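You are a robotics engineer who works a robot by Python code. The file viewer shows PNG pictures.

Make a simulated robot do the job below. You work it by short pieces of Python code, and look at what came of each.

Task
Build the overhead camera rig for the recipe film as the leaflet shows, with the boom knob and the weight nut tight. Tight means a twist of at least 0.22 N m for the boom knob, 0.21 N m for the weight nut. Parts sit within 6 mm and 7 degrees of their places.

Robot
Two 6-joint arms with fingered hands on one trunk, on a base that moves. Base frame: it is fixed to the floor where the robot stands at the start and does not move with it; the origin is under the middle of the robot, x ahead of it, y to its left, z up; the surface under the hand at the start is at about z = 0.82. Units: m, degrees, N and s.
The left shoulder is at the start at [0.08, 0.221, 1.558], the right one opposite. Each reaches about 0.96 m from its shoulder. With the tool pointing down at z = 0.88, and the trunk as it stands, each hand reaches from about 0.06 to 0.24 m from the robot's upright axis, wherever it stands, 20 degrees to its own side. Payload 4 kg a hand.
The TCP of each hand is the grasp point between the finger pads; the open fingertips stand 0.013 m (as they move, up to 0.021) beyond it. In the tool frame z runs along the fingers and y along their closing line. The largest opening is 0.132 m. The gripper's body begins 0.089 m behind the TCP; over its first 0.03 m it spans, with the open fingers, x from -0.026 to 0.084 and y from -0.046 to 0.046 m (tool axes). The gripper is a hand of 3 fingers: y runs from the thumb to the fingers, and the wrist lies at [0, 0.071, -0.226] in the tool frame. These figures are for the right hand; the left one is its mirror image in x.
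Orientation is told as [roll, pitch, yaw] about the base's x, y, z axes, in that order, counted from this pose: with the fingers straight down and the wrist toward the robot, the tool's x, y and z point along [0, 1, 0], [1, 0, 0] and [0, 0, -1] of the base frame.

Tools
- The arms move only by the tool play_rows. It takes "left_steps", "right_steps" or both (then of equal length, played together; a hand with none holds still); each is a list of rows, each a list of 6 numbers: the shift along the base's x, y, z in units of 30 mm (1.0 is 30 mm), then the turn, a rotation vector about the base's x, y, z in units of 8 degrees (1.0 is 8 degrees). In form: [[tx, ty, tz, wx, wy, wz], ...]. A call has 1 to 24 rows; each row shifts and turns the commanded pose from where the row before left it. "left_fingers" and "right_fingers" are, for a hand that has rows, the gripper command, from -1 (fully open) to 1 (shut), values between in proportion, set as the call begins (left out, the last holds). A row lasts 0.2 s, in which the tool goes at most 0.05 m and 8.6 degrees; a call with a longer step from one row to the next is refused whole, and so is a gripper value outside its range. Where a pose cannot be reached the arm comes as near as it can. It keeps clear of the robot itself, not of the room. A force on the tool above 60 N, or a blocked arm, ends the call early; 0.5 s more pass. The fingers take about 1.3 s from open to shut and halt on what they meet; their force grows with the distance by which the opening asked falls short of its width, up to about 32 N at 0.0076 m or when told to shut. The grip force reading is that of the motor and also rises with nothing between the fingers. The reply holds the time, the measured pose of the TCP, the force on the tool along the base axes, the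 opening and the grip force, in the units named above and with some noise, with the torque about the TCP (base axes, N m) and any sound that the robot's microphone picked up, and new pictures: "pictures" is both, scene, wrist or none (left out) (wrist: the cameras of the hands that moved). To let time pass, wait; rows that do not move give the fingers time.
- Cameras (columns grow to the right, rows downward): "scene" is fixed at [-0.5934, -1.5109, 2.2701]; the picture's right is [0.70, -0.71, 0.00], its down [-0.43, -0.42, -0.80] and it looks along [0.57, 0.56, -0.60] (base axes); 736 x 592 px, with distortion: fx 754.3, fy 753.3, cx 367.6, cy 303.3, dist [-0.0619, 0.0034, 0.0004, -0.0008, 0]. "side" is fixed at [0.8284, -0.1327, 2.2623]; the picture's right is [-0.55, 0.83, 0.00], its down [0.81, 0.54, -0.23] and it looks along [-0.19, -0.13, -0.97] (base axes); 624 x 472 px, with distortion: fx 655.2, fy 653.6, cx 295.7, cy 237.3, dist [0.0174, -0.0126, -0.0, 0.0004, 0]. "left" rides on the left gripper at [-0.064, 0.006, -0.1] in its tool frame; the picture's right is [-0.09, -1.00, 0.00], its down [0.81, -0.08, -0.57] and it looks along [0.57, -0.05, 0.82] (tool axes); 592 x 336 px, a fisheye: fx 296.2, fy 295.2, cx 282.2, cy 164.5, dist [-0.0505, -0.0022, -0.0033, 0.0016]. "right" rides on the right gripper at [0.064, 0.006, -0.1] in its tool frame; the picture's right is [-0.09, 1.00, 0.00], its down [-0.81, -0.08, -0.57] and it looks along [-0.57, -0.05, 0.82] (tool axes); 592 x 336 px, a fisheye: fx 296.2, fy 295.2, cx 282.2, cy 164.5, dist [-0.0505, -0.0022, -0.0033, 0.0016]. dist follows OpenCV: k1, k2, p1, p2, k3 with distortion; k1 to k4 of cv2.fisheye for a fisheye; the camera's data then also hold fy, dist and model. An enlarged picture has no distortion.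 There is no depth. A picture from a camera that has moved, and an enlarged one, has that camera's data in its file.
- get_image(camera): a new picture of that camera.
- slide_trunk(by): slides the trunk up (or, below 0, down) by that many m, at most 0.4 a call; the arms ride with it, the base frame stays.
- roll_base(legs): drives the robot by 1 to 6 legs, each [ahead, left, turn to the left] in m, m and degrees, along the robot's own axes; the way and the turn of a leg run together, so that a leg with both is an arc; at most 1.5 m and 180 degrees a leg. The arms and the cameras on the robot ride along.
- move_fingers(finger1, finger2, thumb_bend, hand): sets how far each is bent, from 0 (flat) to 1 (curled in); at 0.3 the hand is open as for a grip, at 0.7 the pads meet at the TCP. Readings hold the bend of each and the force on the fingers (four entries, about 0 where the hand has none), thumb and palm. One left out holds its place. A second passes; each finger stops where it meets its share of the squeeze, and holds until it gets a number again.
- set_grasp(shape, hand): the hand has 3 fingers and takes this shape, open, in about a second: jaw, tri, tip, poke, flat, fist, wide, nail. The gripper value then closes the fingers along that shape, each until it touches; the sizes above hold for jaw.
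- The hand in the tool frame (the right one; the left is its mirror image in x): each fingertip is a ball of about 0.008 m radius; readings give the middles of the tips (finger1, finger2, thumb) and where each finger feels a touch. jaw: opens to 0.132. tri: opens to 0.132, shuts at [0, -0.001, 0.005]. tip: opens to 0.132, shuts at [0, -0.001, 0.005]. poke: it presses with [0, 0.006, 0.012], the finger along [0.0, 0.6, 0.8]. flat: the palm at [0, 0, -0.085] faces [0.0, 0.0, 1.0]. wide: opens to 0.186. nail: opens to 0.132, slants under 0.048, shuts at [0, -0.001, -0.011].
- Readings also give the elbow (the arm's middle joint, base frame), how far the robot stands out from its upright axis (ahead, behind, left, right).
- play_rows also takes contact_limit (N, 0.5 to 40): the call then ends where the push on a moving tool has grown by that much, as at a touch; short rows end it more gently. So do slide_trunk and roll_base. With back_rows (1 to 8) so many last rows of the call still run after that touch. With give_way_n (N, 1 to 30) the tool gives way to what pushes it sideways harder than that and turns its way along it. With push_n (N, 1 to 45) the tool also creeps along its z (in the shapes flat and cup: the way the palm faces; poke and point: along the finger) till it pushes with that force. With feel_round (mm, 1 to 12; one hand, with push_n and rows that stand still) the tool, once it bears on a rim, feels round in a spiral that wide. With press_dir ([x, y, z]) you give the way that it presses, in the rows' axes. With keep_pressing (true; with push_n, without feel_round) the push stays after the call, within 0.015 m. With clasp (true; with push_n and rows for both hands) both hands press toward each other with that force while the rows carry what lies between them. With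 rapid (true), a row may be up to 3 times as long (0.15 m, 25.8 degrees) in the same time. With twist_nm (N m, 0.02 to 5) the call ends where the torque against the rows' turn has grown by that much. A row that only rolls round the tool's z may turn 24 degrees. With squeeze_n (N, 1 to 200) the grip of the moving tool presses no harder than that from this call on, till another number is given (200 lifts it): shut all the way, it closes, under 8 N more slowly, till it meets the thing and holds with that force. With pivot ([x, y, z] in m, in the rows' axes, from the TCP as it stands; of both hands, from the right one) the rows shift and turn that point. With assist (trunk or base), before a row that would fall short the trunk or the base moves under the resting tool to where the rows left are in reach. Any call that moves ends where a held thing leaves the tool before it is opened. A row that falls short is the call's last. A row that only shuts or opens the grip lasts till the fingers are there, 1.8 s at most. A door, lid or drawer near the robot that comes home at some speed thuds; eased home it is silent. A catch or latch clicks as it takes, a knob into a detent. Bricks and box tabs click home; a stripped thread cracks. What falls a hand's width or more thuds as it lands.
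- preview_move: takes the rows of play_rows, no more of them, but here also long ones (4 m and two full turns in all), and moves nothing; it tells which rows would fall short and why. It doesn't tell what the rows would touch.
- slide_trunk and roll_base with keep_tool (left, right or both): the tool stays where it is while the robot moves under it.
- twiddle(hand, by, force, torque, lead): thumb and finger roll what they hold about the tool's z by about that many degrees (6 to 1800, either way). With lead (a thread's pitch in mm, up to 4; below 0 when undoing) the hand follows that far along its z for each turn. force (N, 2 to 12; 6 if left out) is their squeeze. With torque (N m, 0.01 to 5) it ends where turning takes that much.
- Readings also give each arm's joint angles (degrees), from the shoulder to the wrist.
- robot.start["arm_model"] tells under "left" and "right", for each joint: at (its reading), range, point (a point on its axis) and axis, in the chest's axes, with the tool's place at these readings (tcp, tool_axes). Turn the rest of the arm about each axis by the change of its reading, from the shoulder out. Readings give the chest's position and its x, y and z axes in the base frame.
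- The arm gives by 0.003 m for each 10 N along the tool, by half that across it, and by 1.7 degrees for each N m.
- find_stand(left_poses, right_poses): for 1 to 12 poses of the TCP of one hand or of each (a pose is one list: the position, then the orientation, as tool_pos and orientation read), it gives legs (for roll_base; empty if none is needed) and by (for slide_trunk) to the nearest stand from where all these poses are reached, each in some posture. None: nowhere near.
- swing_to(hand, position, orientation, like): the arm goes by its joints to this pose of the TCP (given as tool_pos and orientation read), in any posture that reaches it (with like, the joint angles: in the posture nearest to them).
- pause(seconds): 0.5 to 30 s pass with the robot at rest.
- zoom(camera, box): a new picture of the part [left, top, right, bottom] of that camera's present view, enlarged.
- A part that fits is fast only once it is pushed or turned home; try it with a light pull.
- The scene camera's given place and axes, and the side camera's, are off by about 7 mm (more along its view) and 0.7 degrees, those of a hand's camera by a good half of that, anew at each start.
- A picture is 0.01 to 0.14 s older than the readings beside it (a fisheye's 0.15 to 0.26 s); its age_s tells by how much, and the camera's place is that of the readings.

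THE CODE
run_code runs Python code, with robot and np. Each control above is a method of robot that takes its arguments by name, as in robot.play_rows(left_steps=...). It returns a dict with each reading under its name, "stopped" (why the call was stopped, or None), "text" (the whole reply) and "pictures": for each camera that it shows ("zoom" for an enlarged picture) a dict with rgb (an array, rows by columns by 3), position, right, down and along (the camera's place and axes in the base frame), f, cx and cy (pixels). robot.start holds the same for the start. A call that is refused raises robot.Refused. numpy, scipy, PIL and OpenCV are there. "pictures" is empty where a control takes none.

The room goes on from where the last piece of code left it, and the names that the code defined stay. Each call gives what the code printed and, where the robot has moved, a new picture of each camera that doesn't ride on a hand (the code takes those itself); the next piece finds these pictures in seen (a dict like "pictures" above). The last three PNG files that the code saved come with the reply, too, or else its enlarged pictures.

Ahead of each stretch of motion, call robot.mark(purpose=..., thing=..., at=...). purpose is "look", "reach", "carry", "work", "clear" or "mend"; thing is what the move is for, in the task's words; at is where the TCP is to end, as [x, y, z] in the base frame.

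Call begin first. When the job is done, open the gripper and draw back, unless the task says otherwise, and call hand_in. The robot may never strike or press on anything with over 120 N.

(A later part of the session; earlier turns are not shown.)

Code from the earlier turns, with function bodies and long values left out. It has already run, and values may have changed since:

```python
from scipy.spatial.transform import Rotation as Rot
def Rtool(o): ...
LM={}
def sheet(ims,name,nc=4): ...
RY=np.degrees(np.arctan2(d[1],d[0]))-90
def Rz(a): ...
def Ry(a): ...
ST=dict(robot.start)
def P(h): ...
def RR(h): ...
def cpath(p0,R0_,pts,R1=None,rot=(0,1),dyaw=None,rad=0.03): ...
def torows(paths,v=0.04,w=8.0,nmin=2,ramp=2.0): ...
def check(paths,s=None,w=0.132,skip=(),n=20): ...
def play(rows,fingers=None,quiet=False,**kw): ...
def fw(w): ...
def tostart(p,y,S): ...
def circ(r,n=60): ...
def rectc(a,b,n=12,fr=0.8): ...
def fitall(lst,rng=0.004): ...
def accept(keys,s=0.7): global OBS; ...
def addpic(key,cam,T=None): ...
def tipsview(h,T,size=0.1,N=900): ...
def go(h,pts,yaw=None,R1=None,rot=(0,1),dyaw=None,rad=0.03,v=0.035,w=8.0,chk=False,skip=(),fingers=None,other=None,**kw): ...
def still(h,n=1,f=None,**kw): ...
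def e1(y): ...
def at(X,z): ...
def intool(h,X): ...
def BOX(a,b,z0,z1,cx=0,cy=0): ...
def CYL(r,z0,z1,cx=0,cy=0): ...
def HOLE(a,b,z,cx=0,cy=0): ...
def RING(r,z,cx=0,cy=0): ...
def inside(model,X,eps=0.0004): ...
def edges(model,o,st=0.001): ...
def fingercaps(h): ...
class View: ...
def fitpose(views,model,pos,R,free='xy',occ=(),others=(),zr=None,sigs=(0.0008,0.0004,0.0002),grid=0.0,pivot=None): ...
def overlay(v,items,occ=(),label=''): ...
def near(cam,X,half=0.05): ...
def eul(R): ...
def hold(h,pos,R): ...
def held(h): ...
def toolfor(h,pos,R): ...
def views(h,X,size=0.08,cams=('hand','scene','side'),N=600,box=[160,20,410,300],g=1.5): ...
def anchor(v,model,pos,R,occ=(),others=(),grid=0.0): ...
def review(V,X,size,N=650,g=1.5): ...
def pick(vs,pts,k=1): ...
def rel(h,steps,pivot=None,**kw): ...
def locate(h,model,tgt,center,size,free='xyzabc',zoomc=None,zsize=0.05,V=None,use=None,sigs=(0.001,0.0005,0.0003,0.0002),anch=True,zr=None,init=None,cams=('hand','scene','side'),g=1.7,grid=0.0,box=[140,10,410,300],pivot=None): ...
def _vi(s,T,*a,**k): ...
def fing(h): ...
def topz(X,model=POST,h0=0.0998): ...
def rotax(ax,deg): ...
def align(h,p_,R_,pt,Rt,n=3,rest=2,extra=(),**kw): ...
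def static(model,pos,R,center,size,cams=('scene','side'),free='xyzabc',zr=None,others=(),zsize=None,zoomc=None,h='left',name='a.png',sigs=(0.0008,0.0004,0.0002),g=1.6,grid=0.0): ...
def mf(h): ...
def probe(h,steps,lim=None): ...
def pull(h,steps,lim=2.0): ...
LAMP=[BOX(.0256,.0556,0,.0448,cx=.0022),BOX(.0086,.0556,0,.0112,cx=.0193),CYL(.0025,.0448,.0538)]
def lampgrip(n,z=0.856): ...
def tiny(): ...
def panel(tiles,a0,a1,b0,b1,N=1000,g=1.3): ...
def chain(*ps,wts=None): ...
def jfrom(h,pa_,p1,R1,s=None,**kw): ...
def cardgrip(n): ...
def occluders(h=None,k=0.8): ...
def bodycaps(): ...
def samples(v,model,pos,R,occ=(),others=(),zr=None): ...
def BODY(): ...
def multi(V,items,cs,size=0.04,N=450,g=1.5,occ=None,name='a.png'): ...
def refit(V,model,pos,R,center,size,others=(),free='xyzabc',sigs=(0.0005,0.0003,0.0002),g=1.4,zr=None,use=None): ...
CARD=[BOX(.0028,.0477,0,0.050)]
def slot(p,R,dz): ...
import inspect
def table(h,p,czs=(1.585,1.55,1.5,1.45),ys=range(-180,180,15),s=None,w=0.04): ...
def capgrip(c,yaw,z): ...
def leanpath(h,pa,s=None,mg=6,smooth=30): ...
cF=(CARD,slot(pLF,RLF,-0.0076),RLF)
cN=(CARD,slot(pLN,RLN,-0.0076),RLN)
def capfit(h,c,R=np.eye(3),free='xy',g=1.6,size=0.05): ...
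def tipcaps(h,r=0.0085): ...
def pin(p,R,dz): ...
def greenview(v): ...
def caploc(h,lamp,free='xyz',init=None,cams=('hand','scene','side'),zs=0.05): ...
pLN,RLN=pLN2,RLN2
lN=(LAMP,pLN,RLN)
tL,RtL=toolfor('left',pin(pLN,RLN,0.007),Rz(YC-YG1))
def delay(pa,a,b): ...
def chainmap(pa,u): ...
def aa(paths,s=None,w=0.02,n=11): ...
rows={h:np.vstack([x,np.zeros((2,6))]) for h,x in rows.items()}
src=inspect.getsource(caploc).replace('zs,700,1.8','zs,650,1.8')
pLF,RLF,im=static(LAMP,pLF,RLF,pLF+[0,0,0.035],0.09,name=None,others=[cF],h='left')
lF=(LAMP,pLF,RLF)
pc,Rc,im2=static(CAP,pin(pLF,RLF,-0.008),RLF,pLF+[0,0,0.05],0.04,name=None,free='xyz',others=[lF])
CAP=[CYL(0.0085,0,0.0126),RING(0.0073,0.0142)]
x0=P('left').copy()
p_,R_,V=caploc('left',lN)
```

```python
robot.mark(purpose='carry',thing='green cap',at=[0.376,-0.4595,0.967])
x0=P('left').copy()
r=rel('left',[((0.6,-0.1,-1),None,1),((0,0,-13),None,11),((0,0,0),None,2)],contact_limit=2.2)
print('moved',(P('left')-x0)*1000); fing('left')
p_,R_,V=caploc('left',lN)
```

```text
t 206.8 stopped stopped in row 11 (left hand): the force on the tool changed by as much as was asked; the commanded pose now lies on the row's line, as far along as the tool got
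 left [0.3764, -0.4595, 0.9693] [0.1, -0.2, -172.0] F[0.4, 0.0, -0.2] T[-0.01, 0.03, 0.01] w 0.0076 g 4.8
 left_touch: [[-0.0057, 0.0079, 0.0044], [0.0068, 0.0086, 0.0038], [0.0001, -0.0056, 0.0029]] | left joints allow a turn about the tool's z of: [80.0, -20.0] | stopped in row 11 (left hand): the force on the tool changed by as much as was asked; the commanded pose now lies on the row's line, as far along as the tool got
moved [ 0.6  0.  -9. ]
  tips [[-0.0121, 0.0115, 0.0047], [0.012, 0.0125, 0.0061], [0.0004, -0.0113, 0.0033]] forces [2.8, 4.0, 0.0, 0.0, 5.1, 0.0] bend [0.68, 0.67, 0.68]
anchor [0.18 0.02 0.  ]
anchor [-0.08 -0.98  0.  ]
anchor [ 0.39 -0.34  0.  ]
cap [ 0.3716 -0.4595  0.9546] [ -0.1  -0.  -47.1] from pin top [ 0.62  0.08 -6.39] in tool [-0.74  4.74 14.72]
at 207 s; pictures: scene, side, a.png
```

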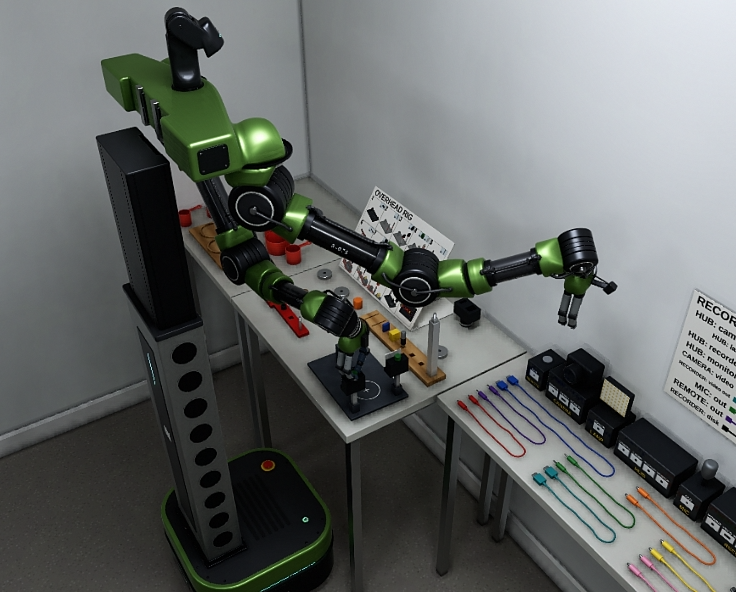

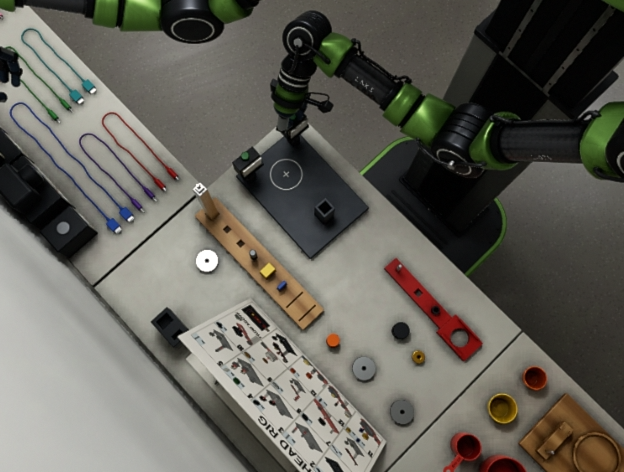

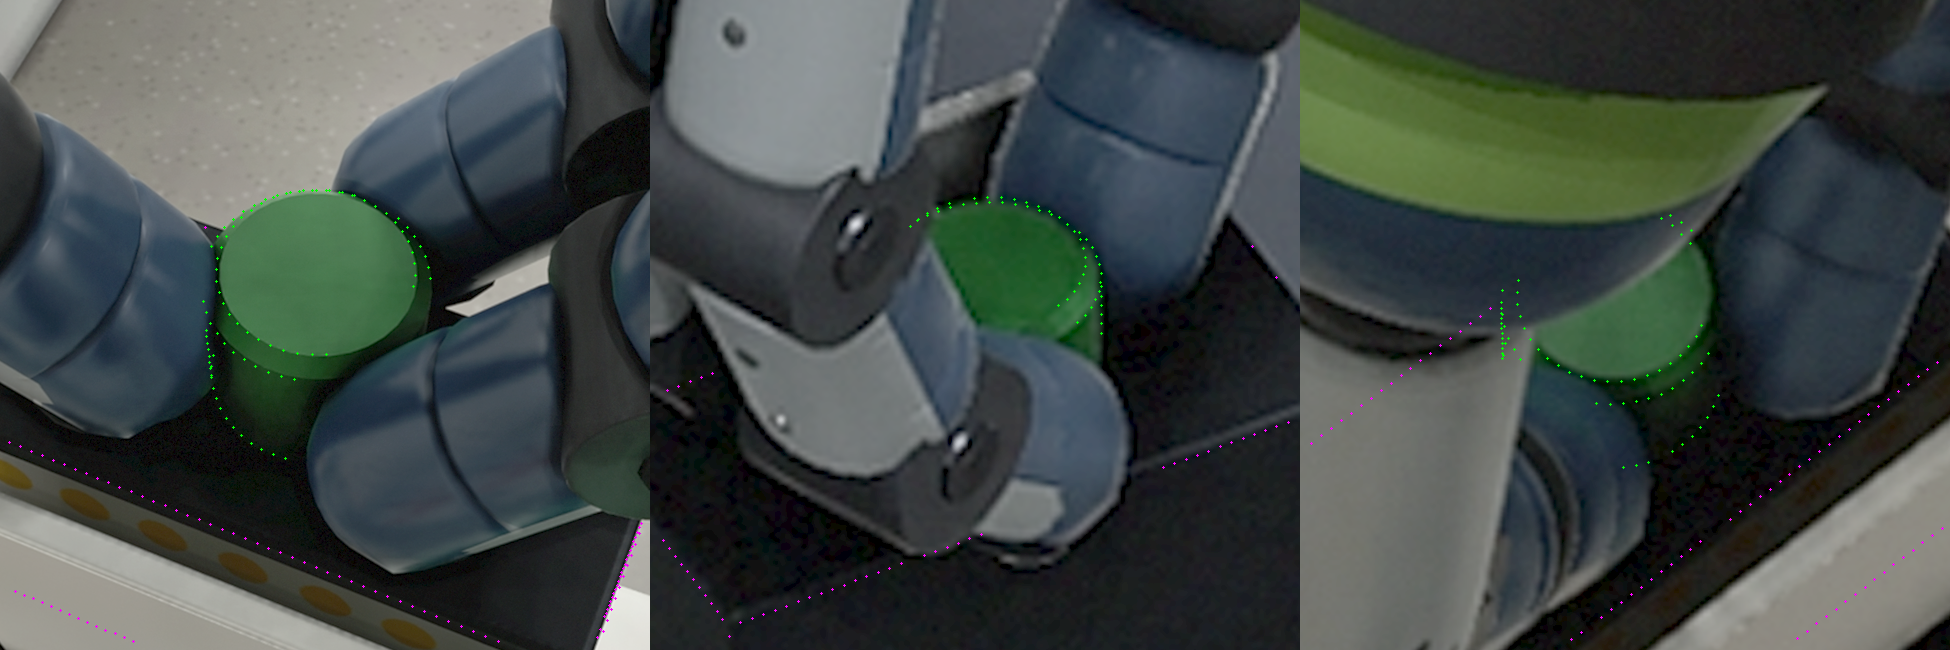

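```python
robot.mark(purpose='work',thing='green cap',at=[0.3764,-0.4595,0.967])
def probe(h,steps,lim=None,stop_on_sound=True):
    for dz in steps:
        r=rel(h,[((0,0,dz),None,max(1,int(abs(dz)/3))),((0,0,0),None,2)],quiet=True); ex=[l for l in r['text'].split('\n') if 'heard' in l]
        print('dz',dz,'z',ST[h+'_tool_pos'][2],'F',mf(h),'g',ST[h+'_grip_force'],r['stopped'] or '',ex)
        if r['stopped'] or (lim and abs(mf(h)[2])>lim) or (ex and stop_on_sound): break
probe('left',[-2,-1.5,-1.2],lim=4)
print(ST['left_touch'])
p_,R_,V=caploc('left',lN)
```

```text
dz -2 z 0.9686 F [-0.28 -0.14  2.98] g 5.2  []
dz -1.5 z 0.9685 F [-0.09  0.43  5.76] g 4.3  []
[[-0.0089, 0.009, 0.0077], [0.0067, 0.0092, 0.0042], [-0.0007, -0.007, 0.0069]]
anchor [1.4  0.02 0.  ]
anchor [-0.03 -0.94  0.  ]
anchor [ 0.57 -0.06  0.  ]
cap [ 0.3716 -0.4593  0.9547] [ -0.1  -0.2 -47.1] from pin top [ 0.66  0.23 -6.26] in tool [-0.13  4.22 13.78]
at 209 s; pictures: scene, side, a.png
```

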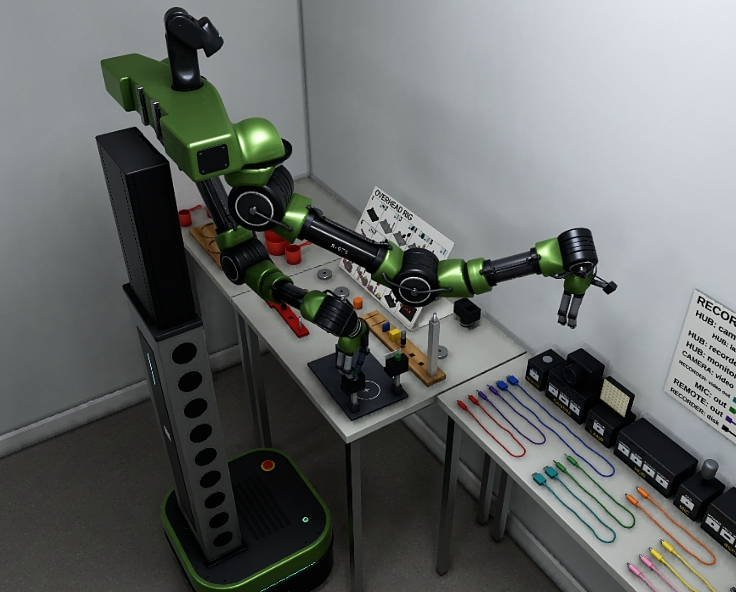

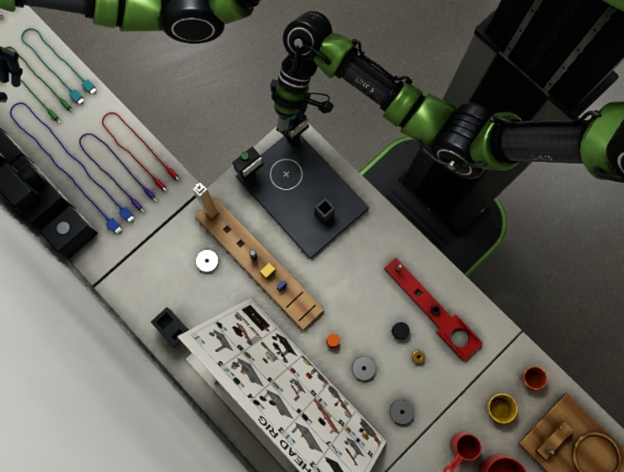

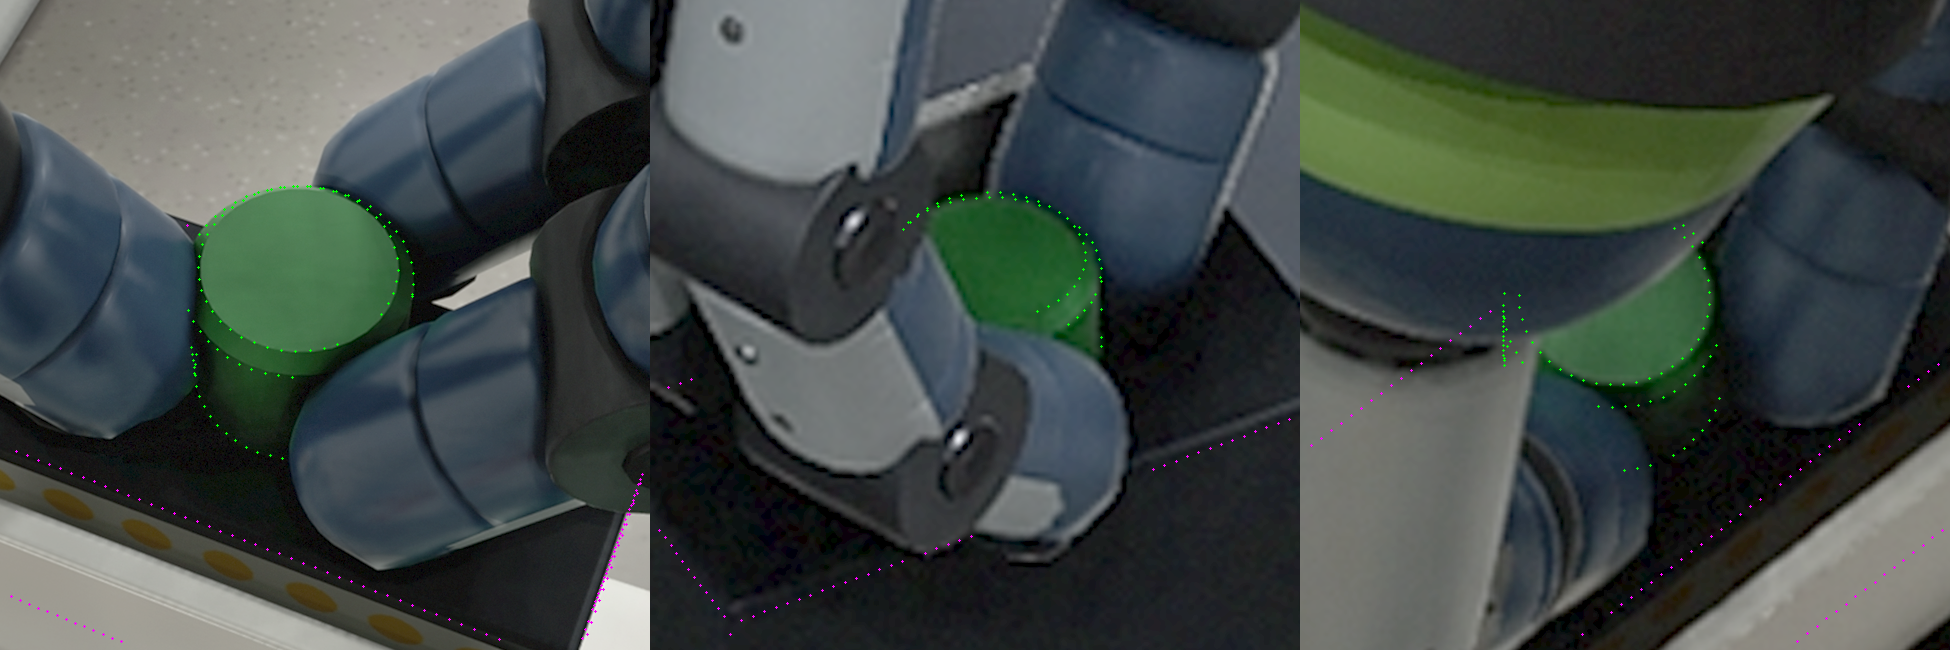

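```python
robot.mark(purpose='work',thing='green cap',at=[0.3764,-0.4595,0.9715])
r=rel('left',[((0,0,2.5),None,1),((0,0,0),None,1),((0,0,3.5),None,1),((0,0,0),None,1)],fingers={'left':fw(0.013)},quiet=True)
r=still('left',4,f=1,squeeze_n=9); fing('left')
probe('left',[-2,-1.5,-1.2,-1.2],lim=5)
print(ST['left_touch'])
p_,R_,V=caploc('left',lN,init=(p_,R_))
```

```text
t 210.6 stopped None
 left [0.3743, -0.4579, 0.9719] [0.1, -0.1, -172.0] F[0.1, 0.9, -0.2] T[0.0, -0.01, 0.02] w 0.0092 g 9.1
 left_mean force: [-0.07, -0.08, 0.09] | left_touch: [[-0.0059, 0.0066, 0.0042], [0.0077, 0.0098, 0.0035], [0.0001, -0.0037, 0.002]] | right_mean force: [0.04, 0.02, -0.17] | left joints allow a turn about the tool's z of: [80.0, -20.0]
  tips [[-0.0122, 0.0116, 0.0051], [0.0123, 0.0128, 0.0047], [-0.0001, -0.0105, 0.0025]] forces [3.2, 4.4, 0.0, 0.1, 7.3, 0.0] bend [0.69, 0.67, 0.68]
dz -2 z 0.9701 F [-0.23  0.02  0.19] g 8.8  []
dz -1.5 z 0.968 F [-0.45 -0.2   0.68] g 9.0  []
dz -1.2 z 0.9678 F [-0.39 -0.02  3.59] g 8.9  []
dz -1.2 z 0.9686 F [ 0.09 -0.23  5.85] g 9.2  []
[[-0.0083, 0.0079, 0.0068], [0.0079, 0.0089, 0.0063], [-0.0007, -0.0068, 0.0052]]
anchor [ 0.94 -0.51  0.  ]
anchor [ 0.24 -1.31  0.  ]
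anchor [ 1.14 -0.61  0.  ]
cap [ 0.3716 -0.4596  0.9549] [ -0.1  -0.2 -47.1] from pin top [ 0.67 -0.01 -6.04] in tool [-0.27  3.38 13.67]
at 214 s; pictures: scene, side, a.png
```

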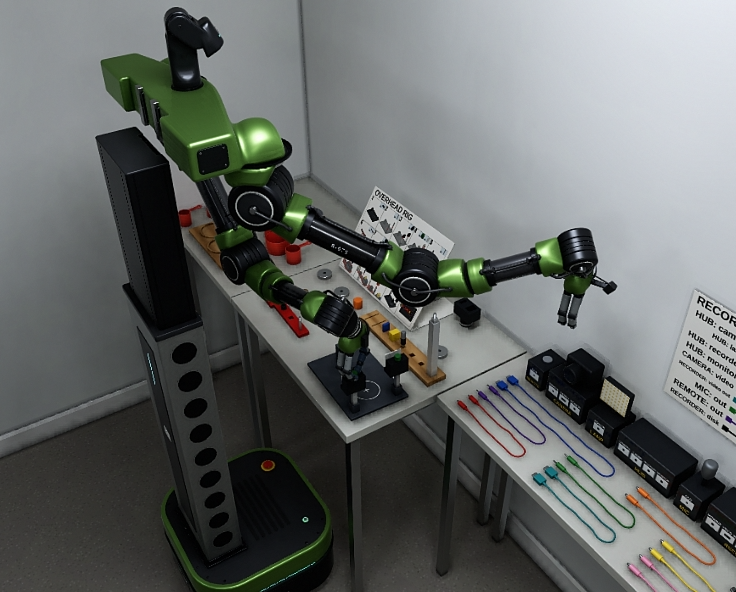

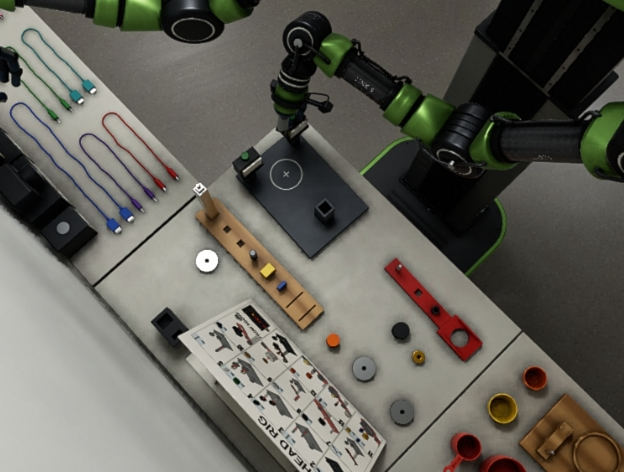

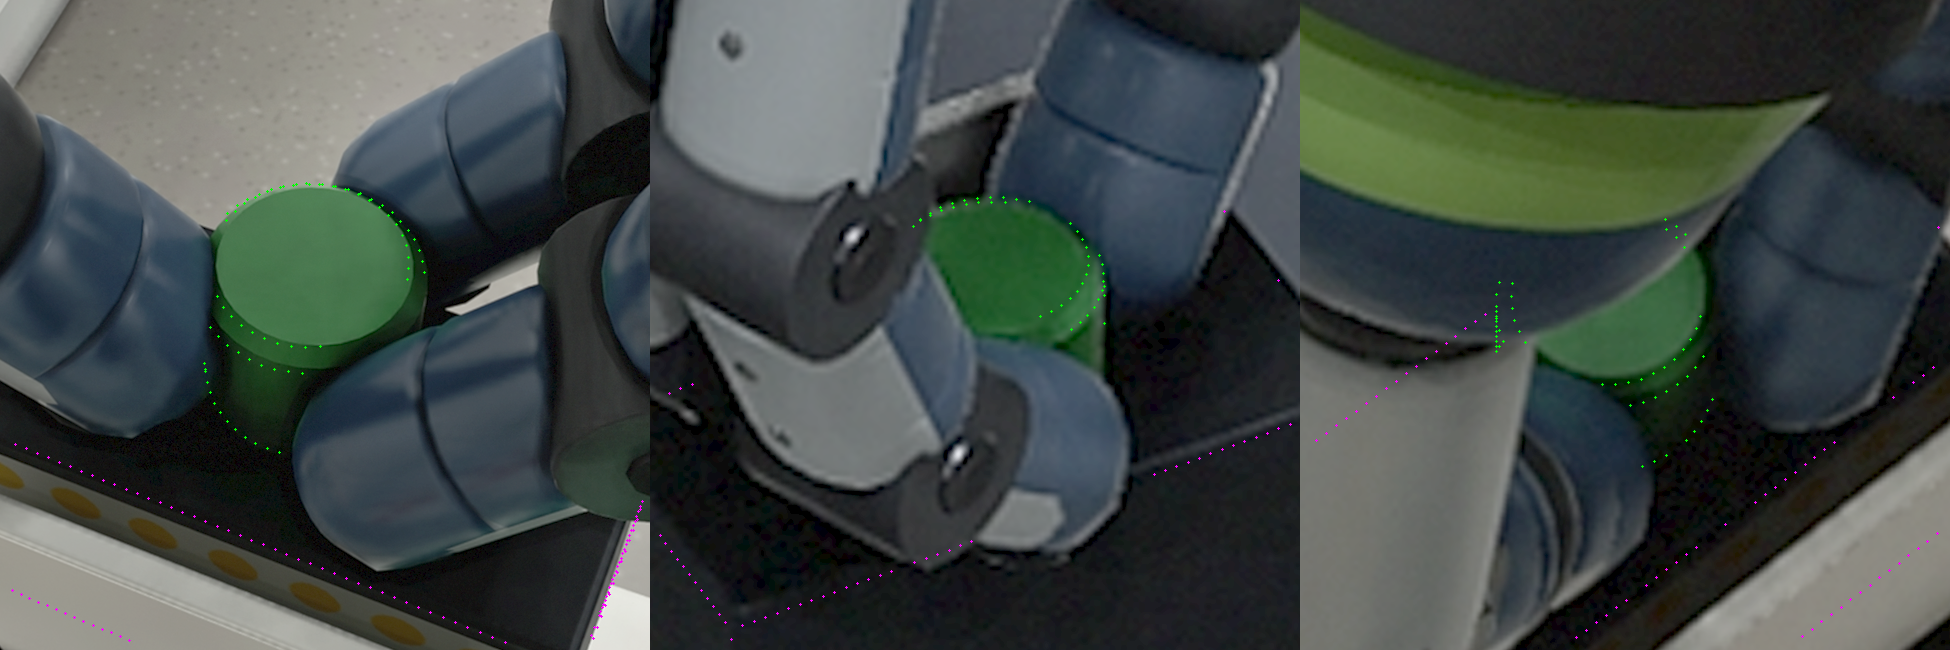

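```python
robot.mark(purpose='mend',thing='green cap',at=[0.375,-0.459,0.9725])
r=rel('left',[((0,0,2.0),None,1),((0,0,0),None,3),((0,0,5.0),None,2),((0,0,0),None,2)],fingers={'left':fw(0.019)}); fing('left')
p_,R_,V=caploc('left',lN,init=(p_-[0,0,0.001],R_))
```

```text
t 215.8 stopped None
 left [0.3756, -0.4589, 0.9728] [0.1, -0.1, -171.9] F[-0.3, 0.6, -0.1] T[0.01, -0.01, 0.0] w 0.0184 g 0.1
 left_mean force: [-0.13, 0.07, -0.02] | right_mean force: [0.08, -0.71, 0.29] | left joints allow a turn about the tool's z of: [80.0, -20.0]
  tips [[-0.0115, 0.0172, 0.0041], [0.0124, 0.0169, 0.0052], [-0.0002, -0.0178, 0.0038]] forces [0.1, 0.0, 0.0, 0.0, 0.1, 0.0] bend [0.65, 0.64, 0.64]
anchor [-0.1  -0.74  0.  ]
anchor [-0.03 -0.74  0.  ]
anchor [0.55 0.06 0.  ]
cap [ 0.3712 -0.4591  0.9552] [ -0.1  -0.2 -47.1] from pin top [ 0.29  0.43 -5.78] in tool [-0.44  4.34 17.61]
at 216 s; pictures: scene, side, a.png
```

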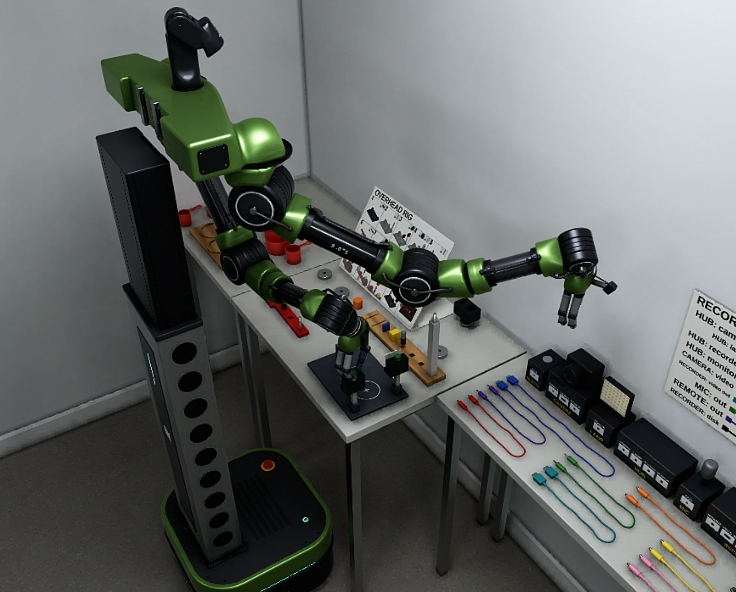

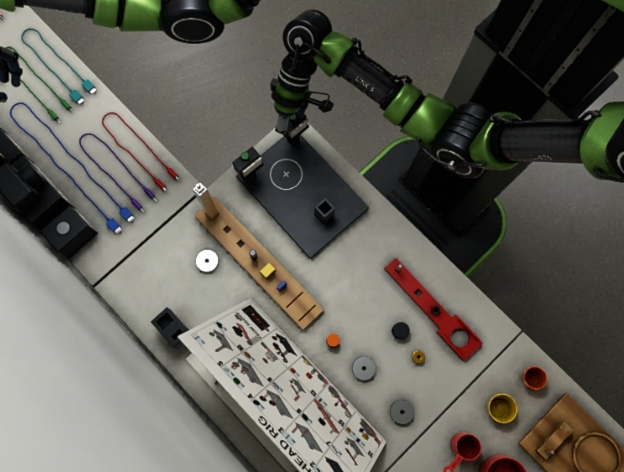

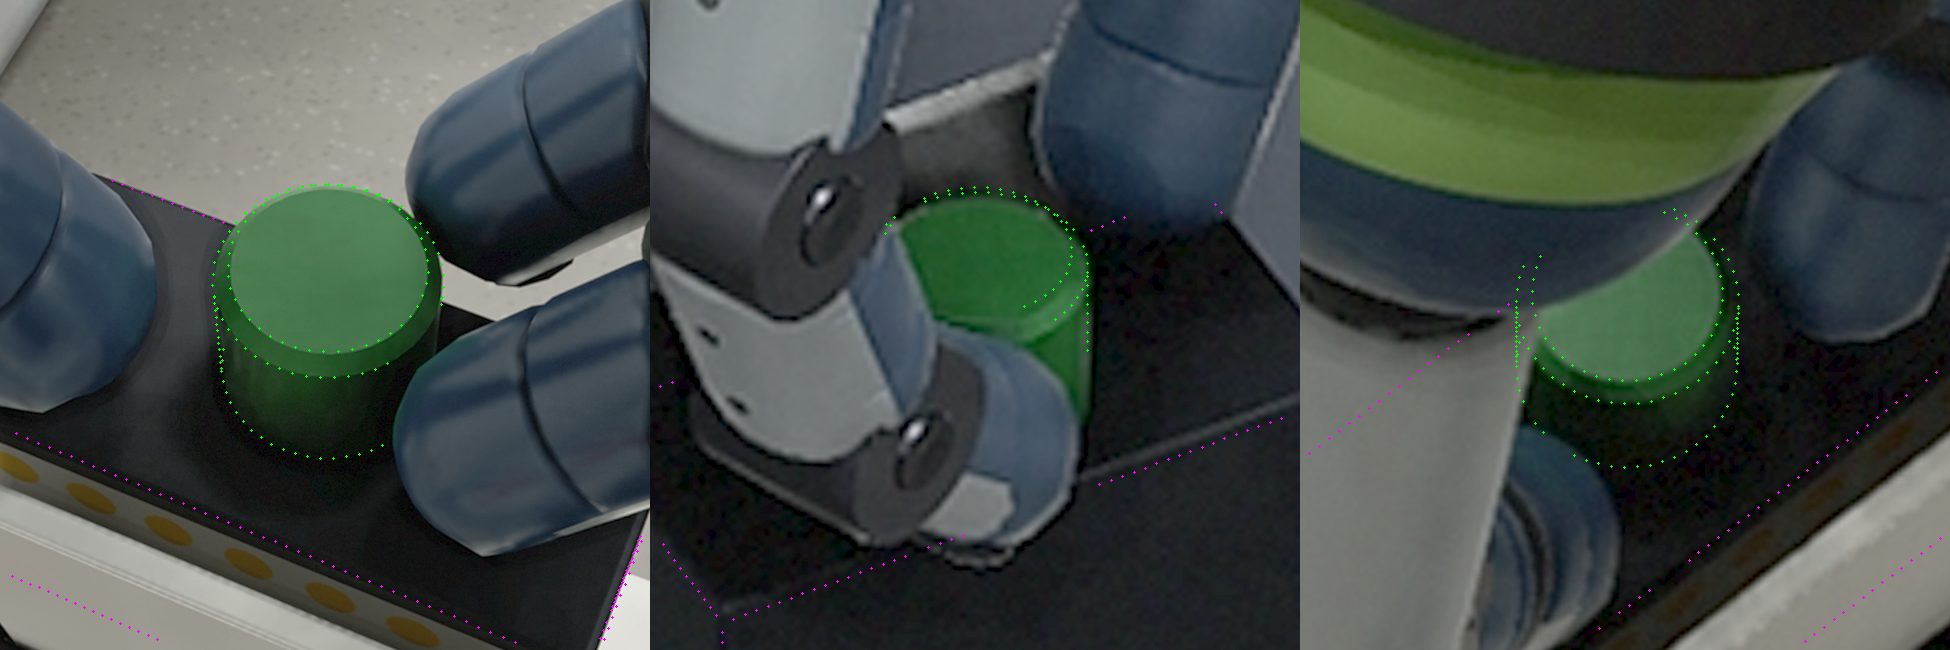

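```python
robot.mark(purpose='work',thing='green cap',at=[0.3755,-0.459,0.9695])
r=still('left',4,f=1,squeeze_n=10); fing('left')
probe('left',[-2,-1.5,-1.5,-1.2],lim=7)
print(ST['left_touch'])
p_,R_,V=caploc('left',lN,init=(p_-[0,0,0.0015],R_))
```

```text
t 217.4 stopped None
 left [0.3757, -0.4589, 0.9728] [0.1, -0.1, -172.0] F[0.3, -0.4, 0.2] T[0.03, -0.05, -0.01] w 0.0090 g 9.9
 left_mean force: [-0.11, 0.06, -0.08] | left_touch: [[-0.0072, 0.0087, 0.0054], [0.0068, 0.0081, 0.005], [-0.0007, -0.0054, 0.0036]] | right_mean force: [0.21, 0.06, 0.22] | left joints allow a turn about the tool's z of: [80.0, -20.0]
  tips [[-0.012, 0.0118, 0.0054], [0.0123, 0.0103, 0.0047], [-0.0001, -0.0108, 0.0038]] forces [4.8, 4.9, 0.0, 0.0, 8.2, 0.1] bend [0.68, 0.68, 0.67]
dz -2 z 0.9713 F [-0.11 -0.17  1.24] g 9.6  []
dz -1.5 z 0.9701 F [-0.26 -0.09  2.02] g 10.0  ['heard: snap']
[[-0.0069, 0.0092, 0.0046], [0.007, 0.0082, 0.0045], [-0.0007, -0.0051, 0.003]]
anchor [1.44 0.65 0.  ]
anchor [ 0.25 -0.27  0.  ]
anchor [0.97 0.41 0.  ]
cap [ 0.371  -0.4593  0.953 ] [ -0.1  -0.2 -47.1] from pin top [ 0.03  0.29 -7.95] in tool [-0.21  3.79 17.08]
at 219 s; pictures: scene, side, a.png
```

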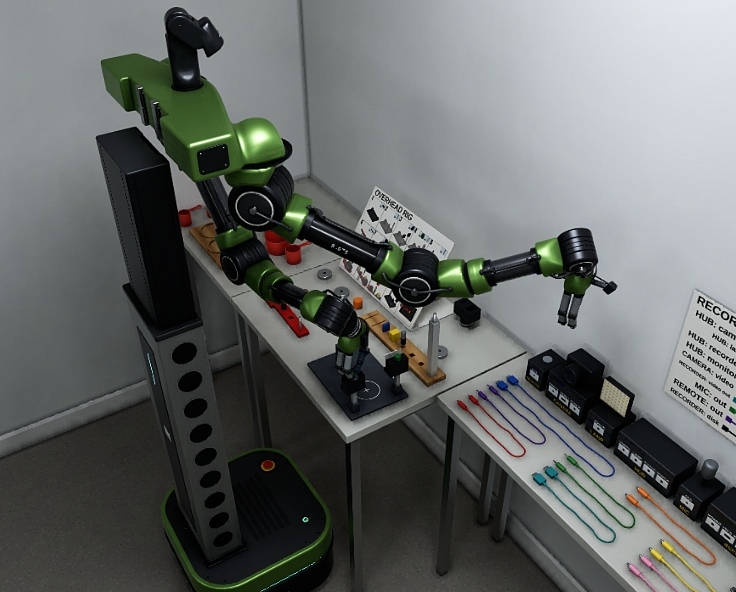

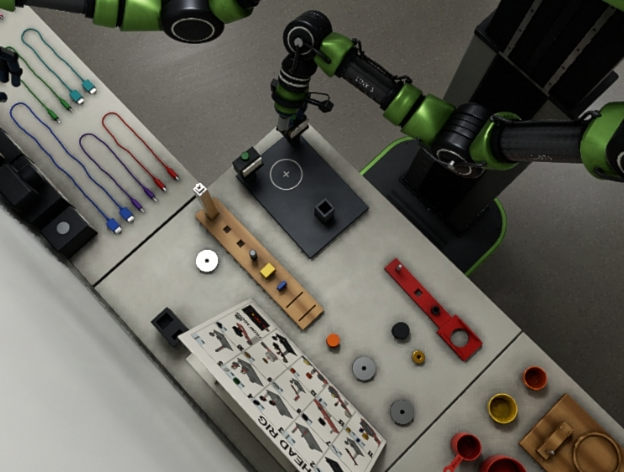

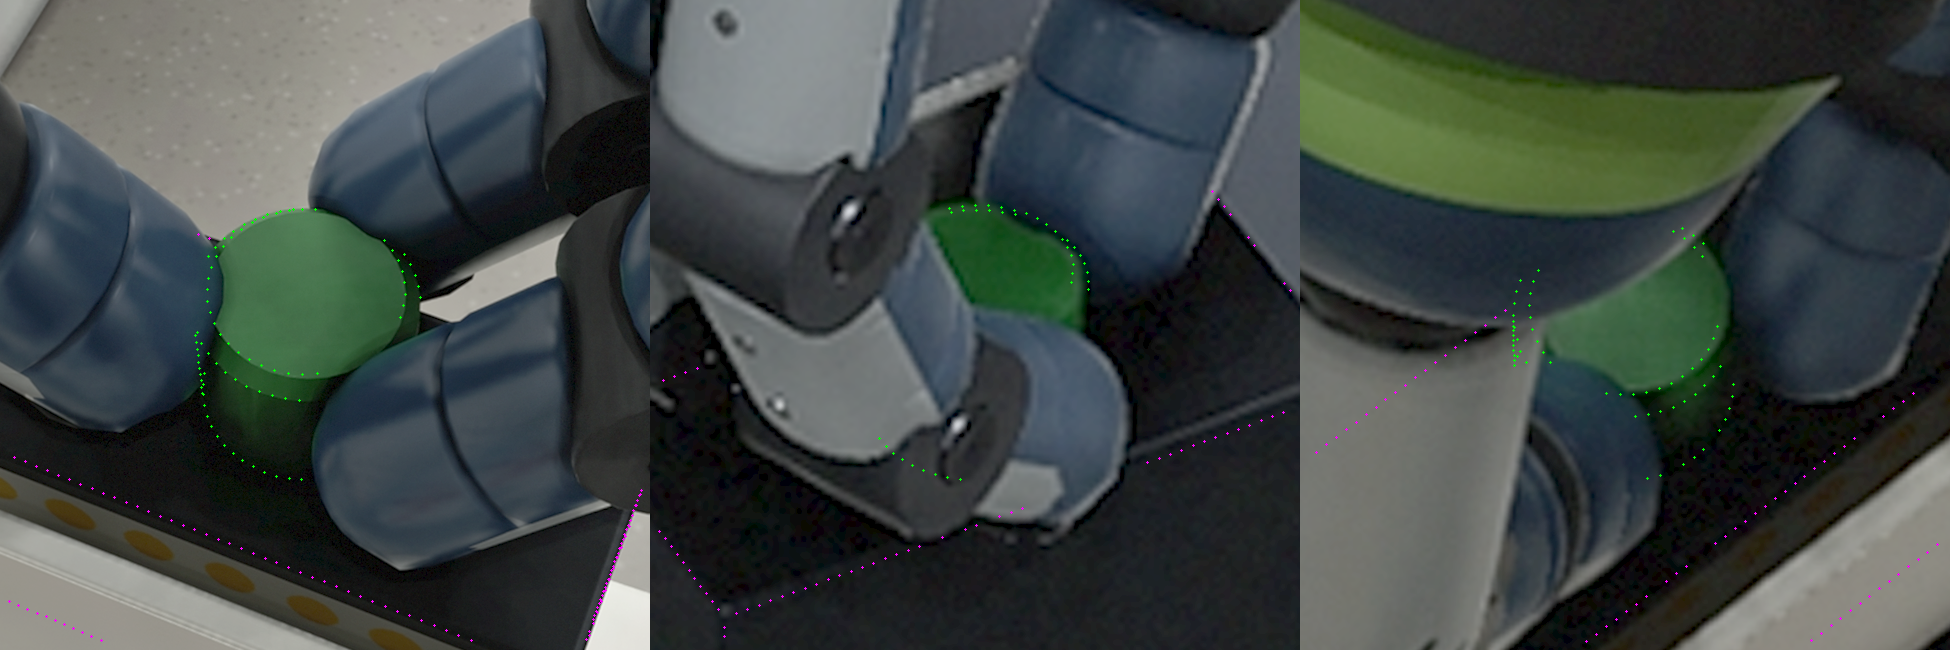

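```python
MAST=[BOX(0.022,0.022,0,0.2),BOX(0.014,0.014,0.2,0.212),CYL(0.004,0.212,0.228)]
c=at(LM['stud'],0.82)
pM,RM,ims=static(MAST,c,Rz(RY),c+[0,0,0.115],0.26,name=None,zoomc=c+[0,0,0.205],zsize=0.07,zr=(0.015,0.3),sigs=(0.0015,0.0008,0.0004,0.0003))
W=views('left',pM+[0,0,0.012],0.07,('scene','side'),600)
ims+=[overlay(w,[(MAST,pM,RM)]) for w in W]
sheet(ims,'a.png',2)
pc,Rc,im=static(CARD,slot(pLF,RLF,-0.0076),RLF@Ry(4),pLF+[0,0,0.03],0.09,others=[lF],name=None,sigs=(0.001,0.0005,0.0002))
print(np.round(RLF.T@(pc-slot(pLF,RLF,0))*1000,2), np.round(np.degrees(Rot.from_matrix(RLF.T@Rc).as_rotvec()),1))
```

```text
static [ 0.6213 -0.51    0.82  ] [  0.    0.  -12.2]
static [ 0.5047 -0.4745  0.9111] [-0.2  5.6 74.9]
[-0.78 -0.29 -7.49] [-0.1  6.5  0.3]
at 219 s; pictures: a.png
```

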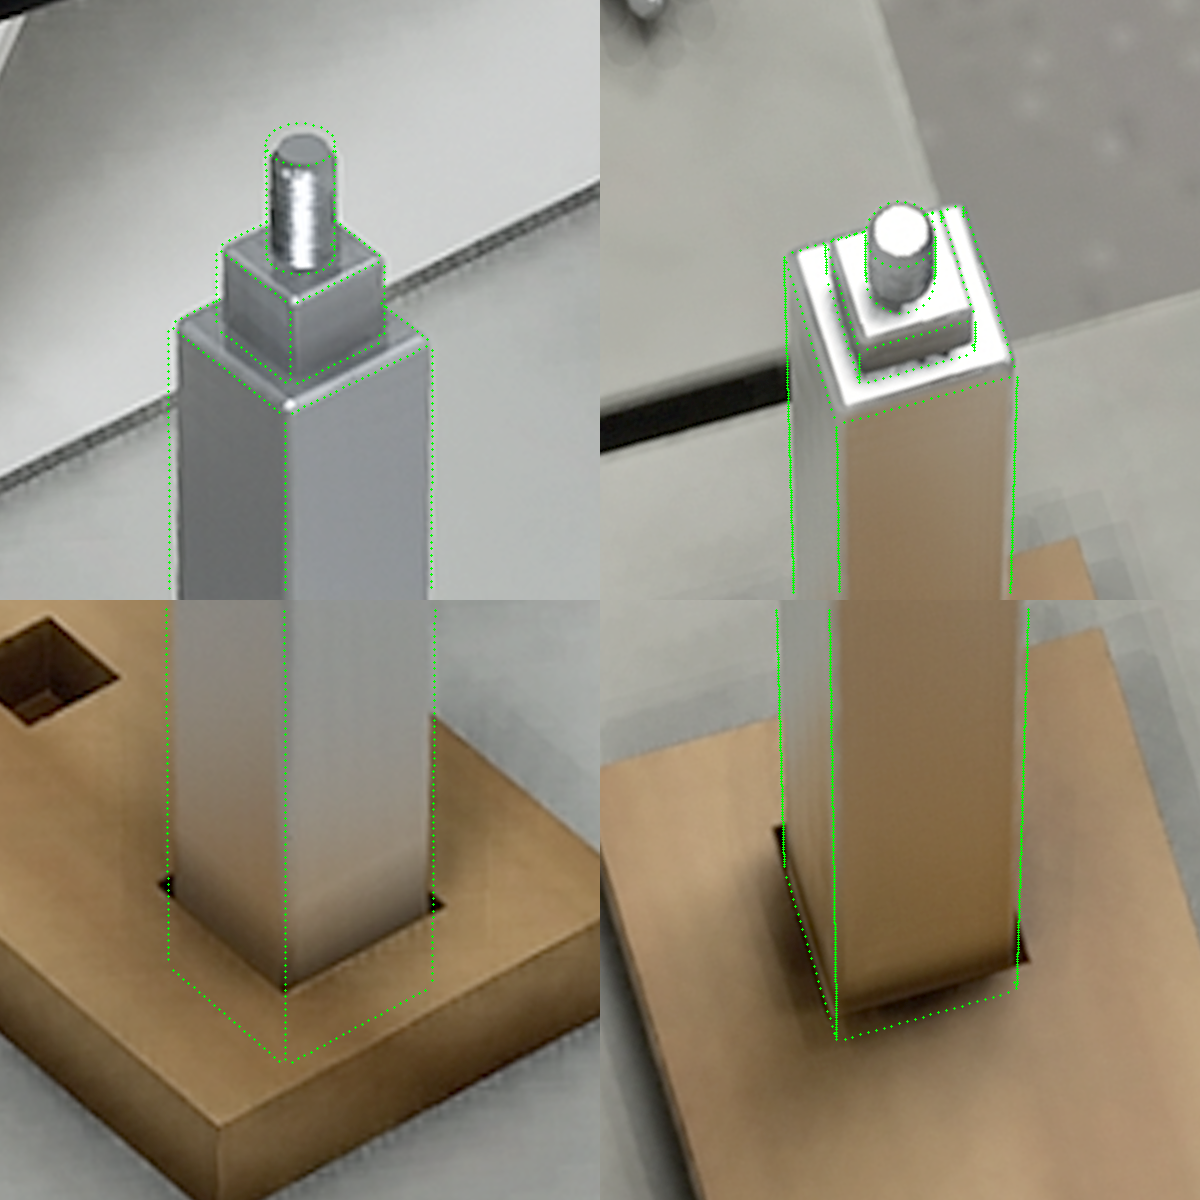

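```python
W=views('left',slot(pLN,RLN,0.025),0.09,('hand','scene','side'),1000,box=[100,0,460,300])
oc=occluders()
pl2,Rl2=fitpose(W[1:],LAMP,pLN,RLN,'xyzabc',oc,[cN],sigs=(0.0005,0.0003,0.0002)); anchor(W[0],LAMP,pl2,Rl2,oc,[cN])
pc2,Rc2=fitpose(W,CARD,slot(pl2,Rl2,-0.0076),Rl2@Ry(5),'xyzabc',oc,[(LAMP,pl2,Rl2)],sigs=(0.001,0.0005,0.0002))
print(eul(Rl2),np.round(Rl2.T@(pc2-slot(pl2,Rl2,0))*1000,2), np.round(np.degrees(Rot.from_matrix(Rl2.T@Rc2).as_rotvec()),1))
multi(W,[(CARD,pc2,Rc2),(LAMP,pl2,Rl2)],[slot(pLN,RLN,0.025)],size=0.08,N=650,g=1.5)
sheet(im,'c.png',2)
```

```text
anchor [0.51 0.12 0.  ]
[-0.5  0.5 75.4] [-0.46  0.2  -7.58] [-0.4  4.8  0.4]
at 219 s; pictures: a.png, c.png
```

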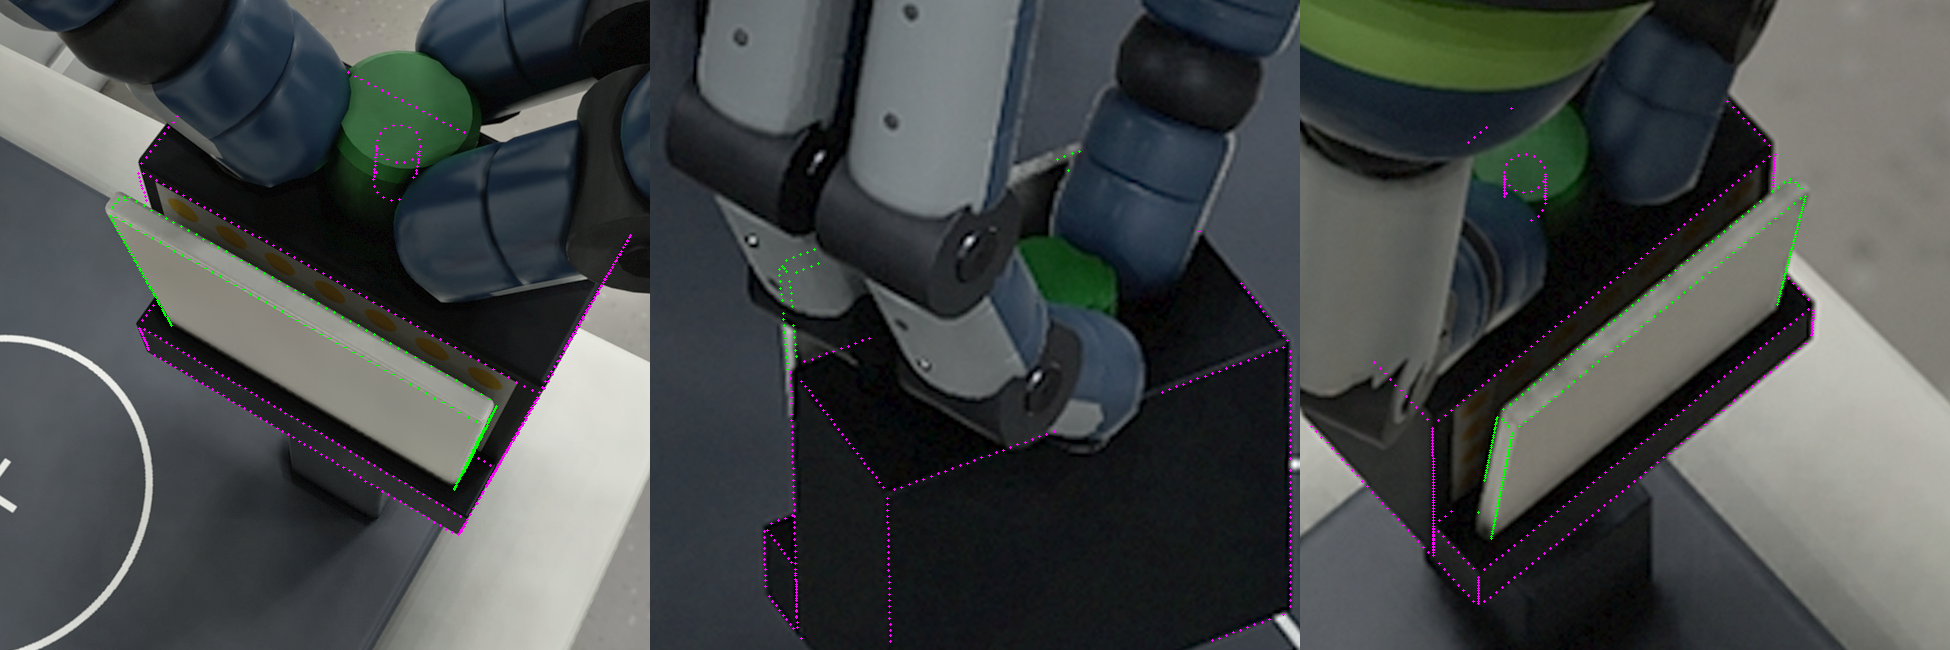

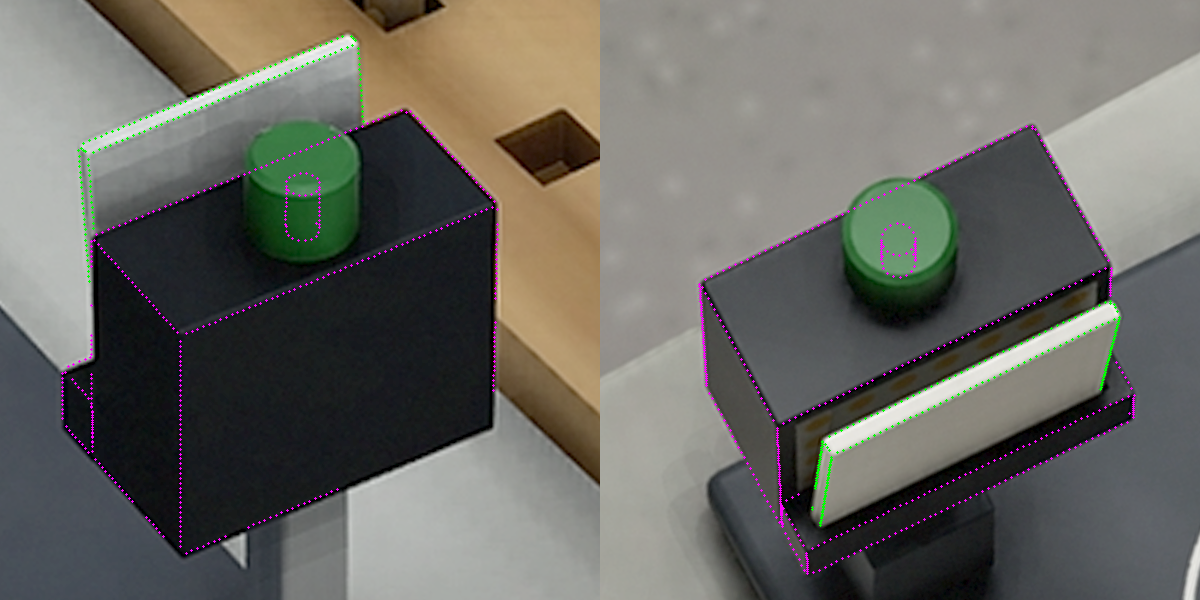

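```python
def lampxyz(p,R,x,y,z): return at(p+R@np.array([x,y,0.047]),z)
robot.mark(purpose='clear',thing='green cap',at=[0.3755,-0.459,0.99])
r=rel('left',[((0,0,1.2),None,1),((0,0,0),None,2)],fingers={'left':fw(0.019)},quiet=True)
ZN=0.9635
a0=lampxyz(pLN,RLN,0.050,-0.017,ZN); a1=lampxyz(pLN,RLN,0.0392,-0.017,ZN)
robot.mark(purpose='mend',thing='diffuser card',at=a1.tolist())
pa=cpath(P('left'),RR('left'),[at(P('left'),0.994),at(a0,0.994),a0],Rtool([0,0,165.1]),rot=(0.2,0.85),rad=0.01)
check({'left':pa},w=0.019,skip=())
rows=torows({'left':pa},0.016,6)['left']; d=(a1-a0)/0.03
rows=np.vstack([rows,[np.r_[d*f,0,0,0] for f in(0.3,0.3,0.25,0.15)],np.zeros((2,6))]); print(len(rows))
r=play({'left':rows}); fing('left')
def cardfit(pL,RL,lean=0,cams=('hand','scene','side'),name='a.png'):
    W=views('left',slot(pL,RL,0.025),0.09,cams,1000,box=[100,0,460,300]); oc=occluders(); k=1 if cams[0]=='hand' else 0
    pl2,Rl2=fitpose(W[k:],LAMP,pL,RL,'xyzabc',oc,[(CARD,slot(pL,RL,-0.0076),RL)],sigs=(0.0005,0.0003,0.0002))
    if k: anchor(W[0],LAMP,pl2,Rl2,oc,[(CARD,slot(pL,RL,-0.0076),RL)])
    pc2,Rc2=fitpose(W,CARD,slot(pl2,Rl2,-0.0076),Rl2@Ry(lean),'xyzabc',oc,[(LAMP,pl2,Rl2)],sigs=(0.001,0.0005,0.0002))
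    print('lamp',np.round(pl2,4),eul(Rl2),'card',np.round(Rl2.T@(pc2-slot(pl2,Rl2,0))*1000,2), np.round(np.degrees(Rot.from_matrix(Rl2.T@Rc2).as_rotvec()),1))
    multi(W,[(CARD,pc2,Rc2),(LAMP,pl2,Rl2)],[slot(pL,RL,0.025)],size=0.08,N=650 if len(W)==3 else 480,g=1.5,name=name); return pl2,Rl2
cardfit(pLN,RLN);
```

```text
left clear (-0.005, 'tip', 'lampN', 0) margin 10.3 Dmax 0.627 zmin 0.964 maxjump 3.0 end [ -75.   15.   88.  -38.  -89. -112.]
arm-arm 0.058
15
t 223.6 stopped None
 left [0.3988, -0.4251, 0.9643] [0.0, 0.0, 165.4] F[0.5, -0.5, -0.8] T[0.02, -0.01, 0.04] w 0.0188 g 0.0
 left_mean force: [0.1, -0.19, 0.14] | right_mean force: [0.05, -0.36, 0.02] | left joints allow a turn about the tool's z of: [60.0, -40.0]
  tips [[-0.0119, 0.0166, 0.0047], [0.0117, 0.0173, 0.0052], [-0.0002, -0.0181, 0.0037]] forces [0.1, 0.0, 0.1, 0.0, 0.0, 0.0] bend [0.65, 0.64, 0.64]
anchor [-0.31  0.19  0.  ]
lamp [ 0.3722 -0.4589  0.9064] [ 0.5  0.3 75.9] card [ 0.69 -0.34 -6.92] [-0.7 -1.4 -0.3]
at 224 s; pictures: scene, side, a.png
```

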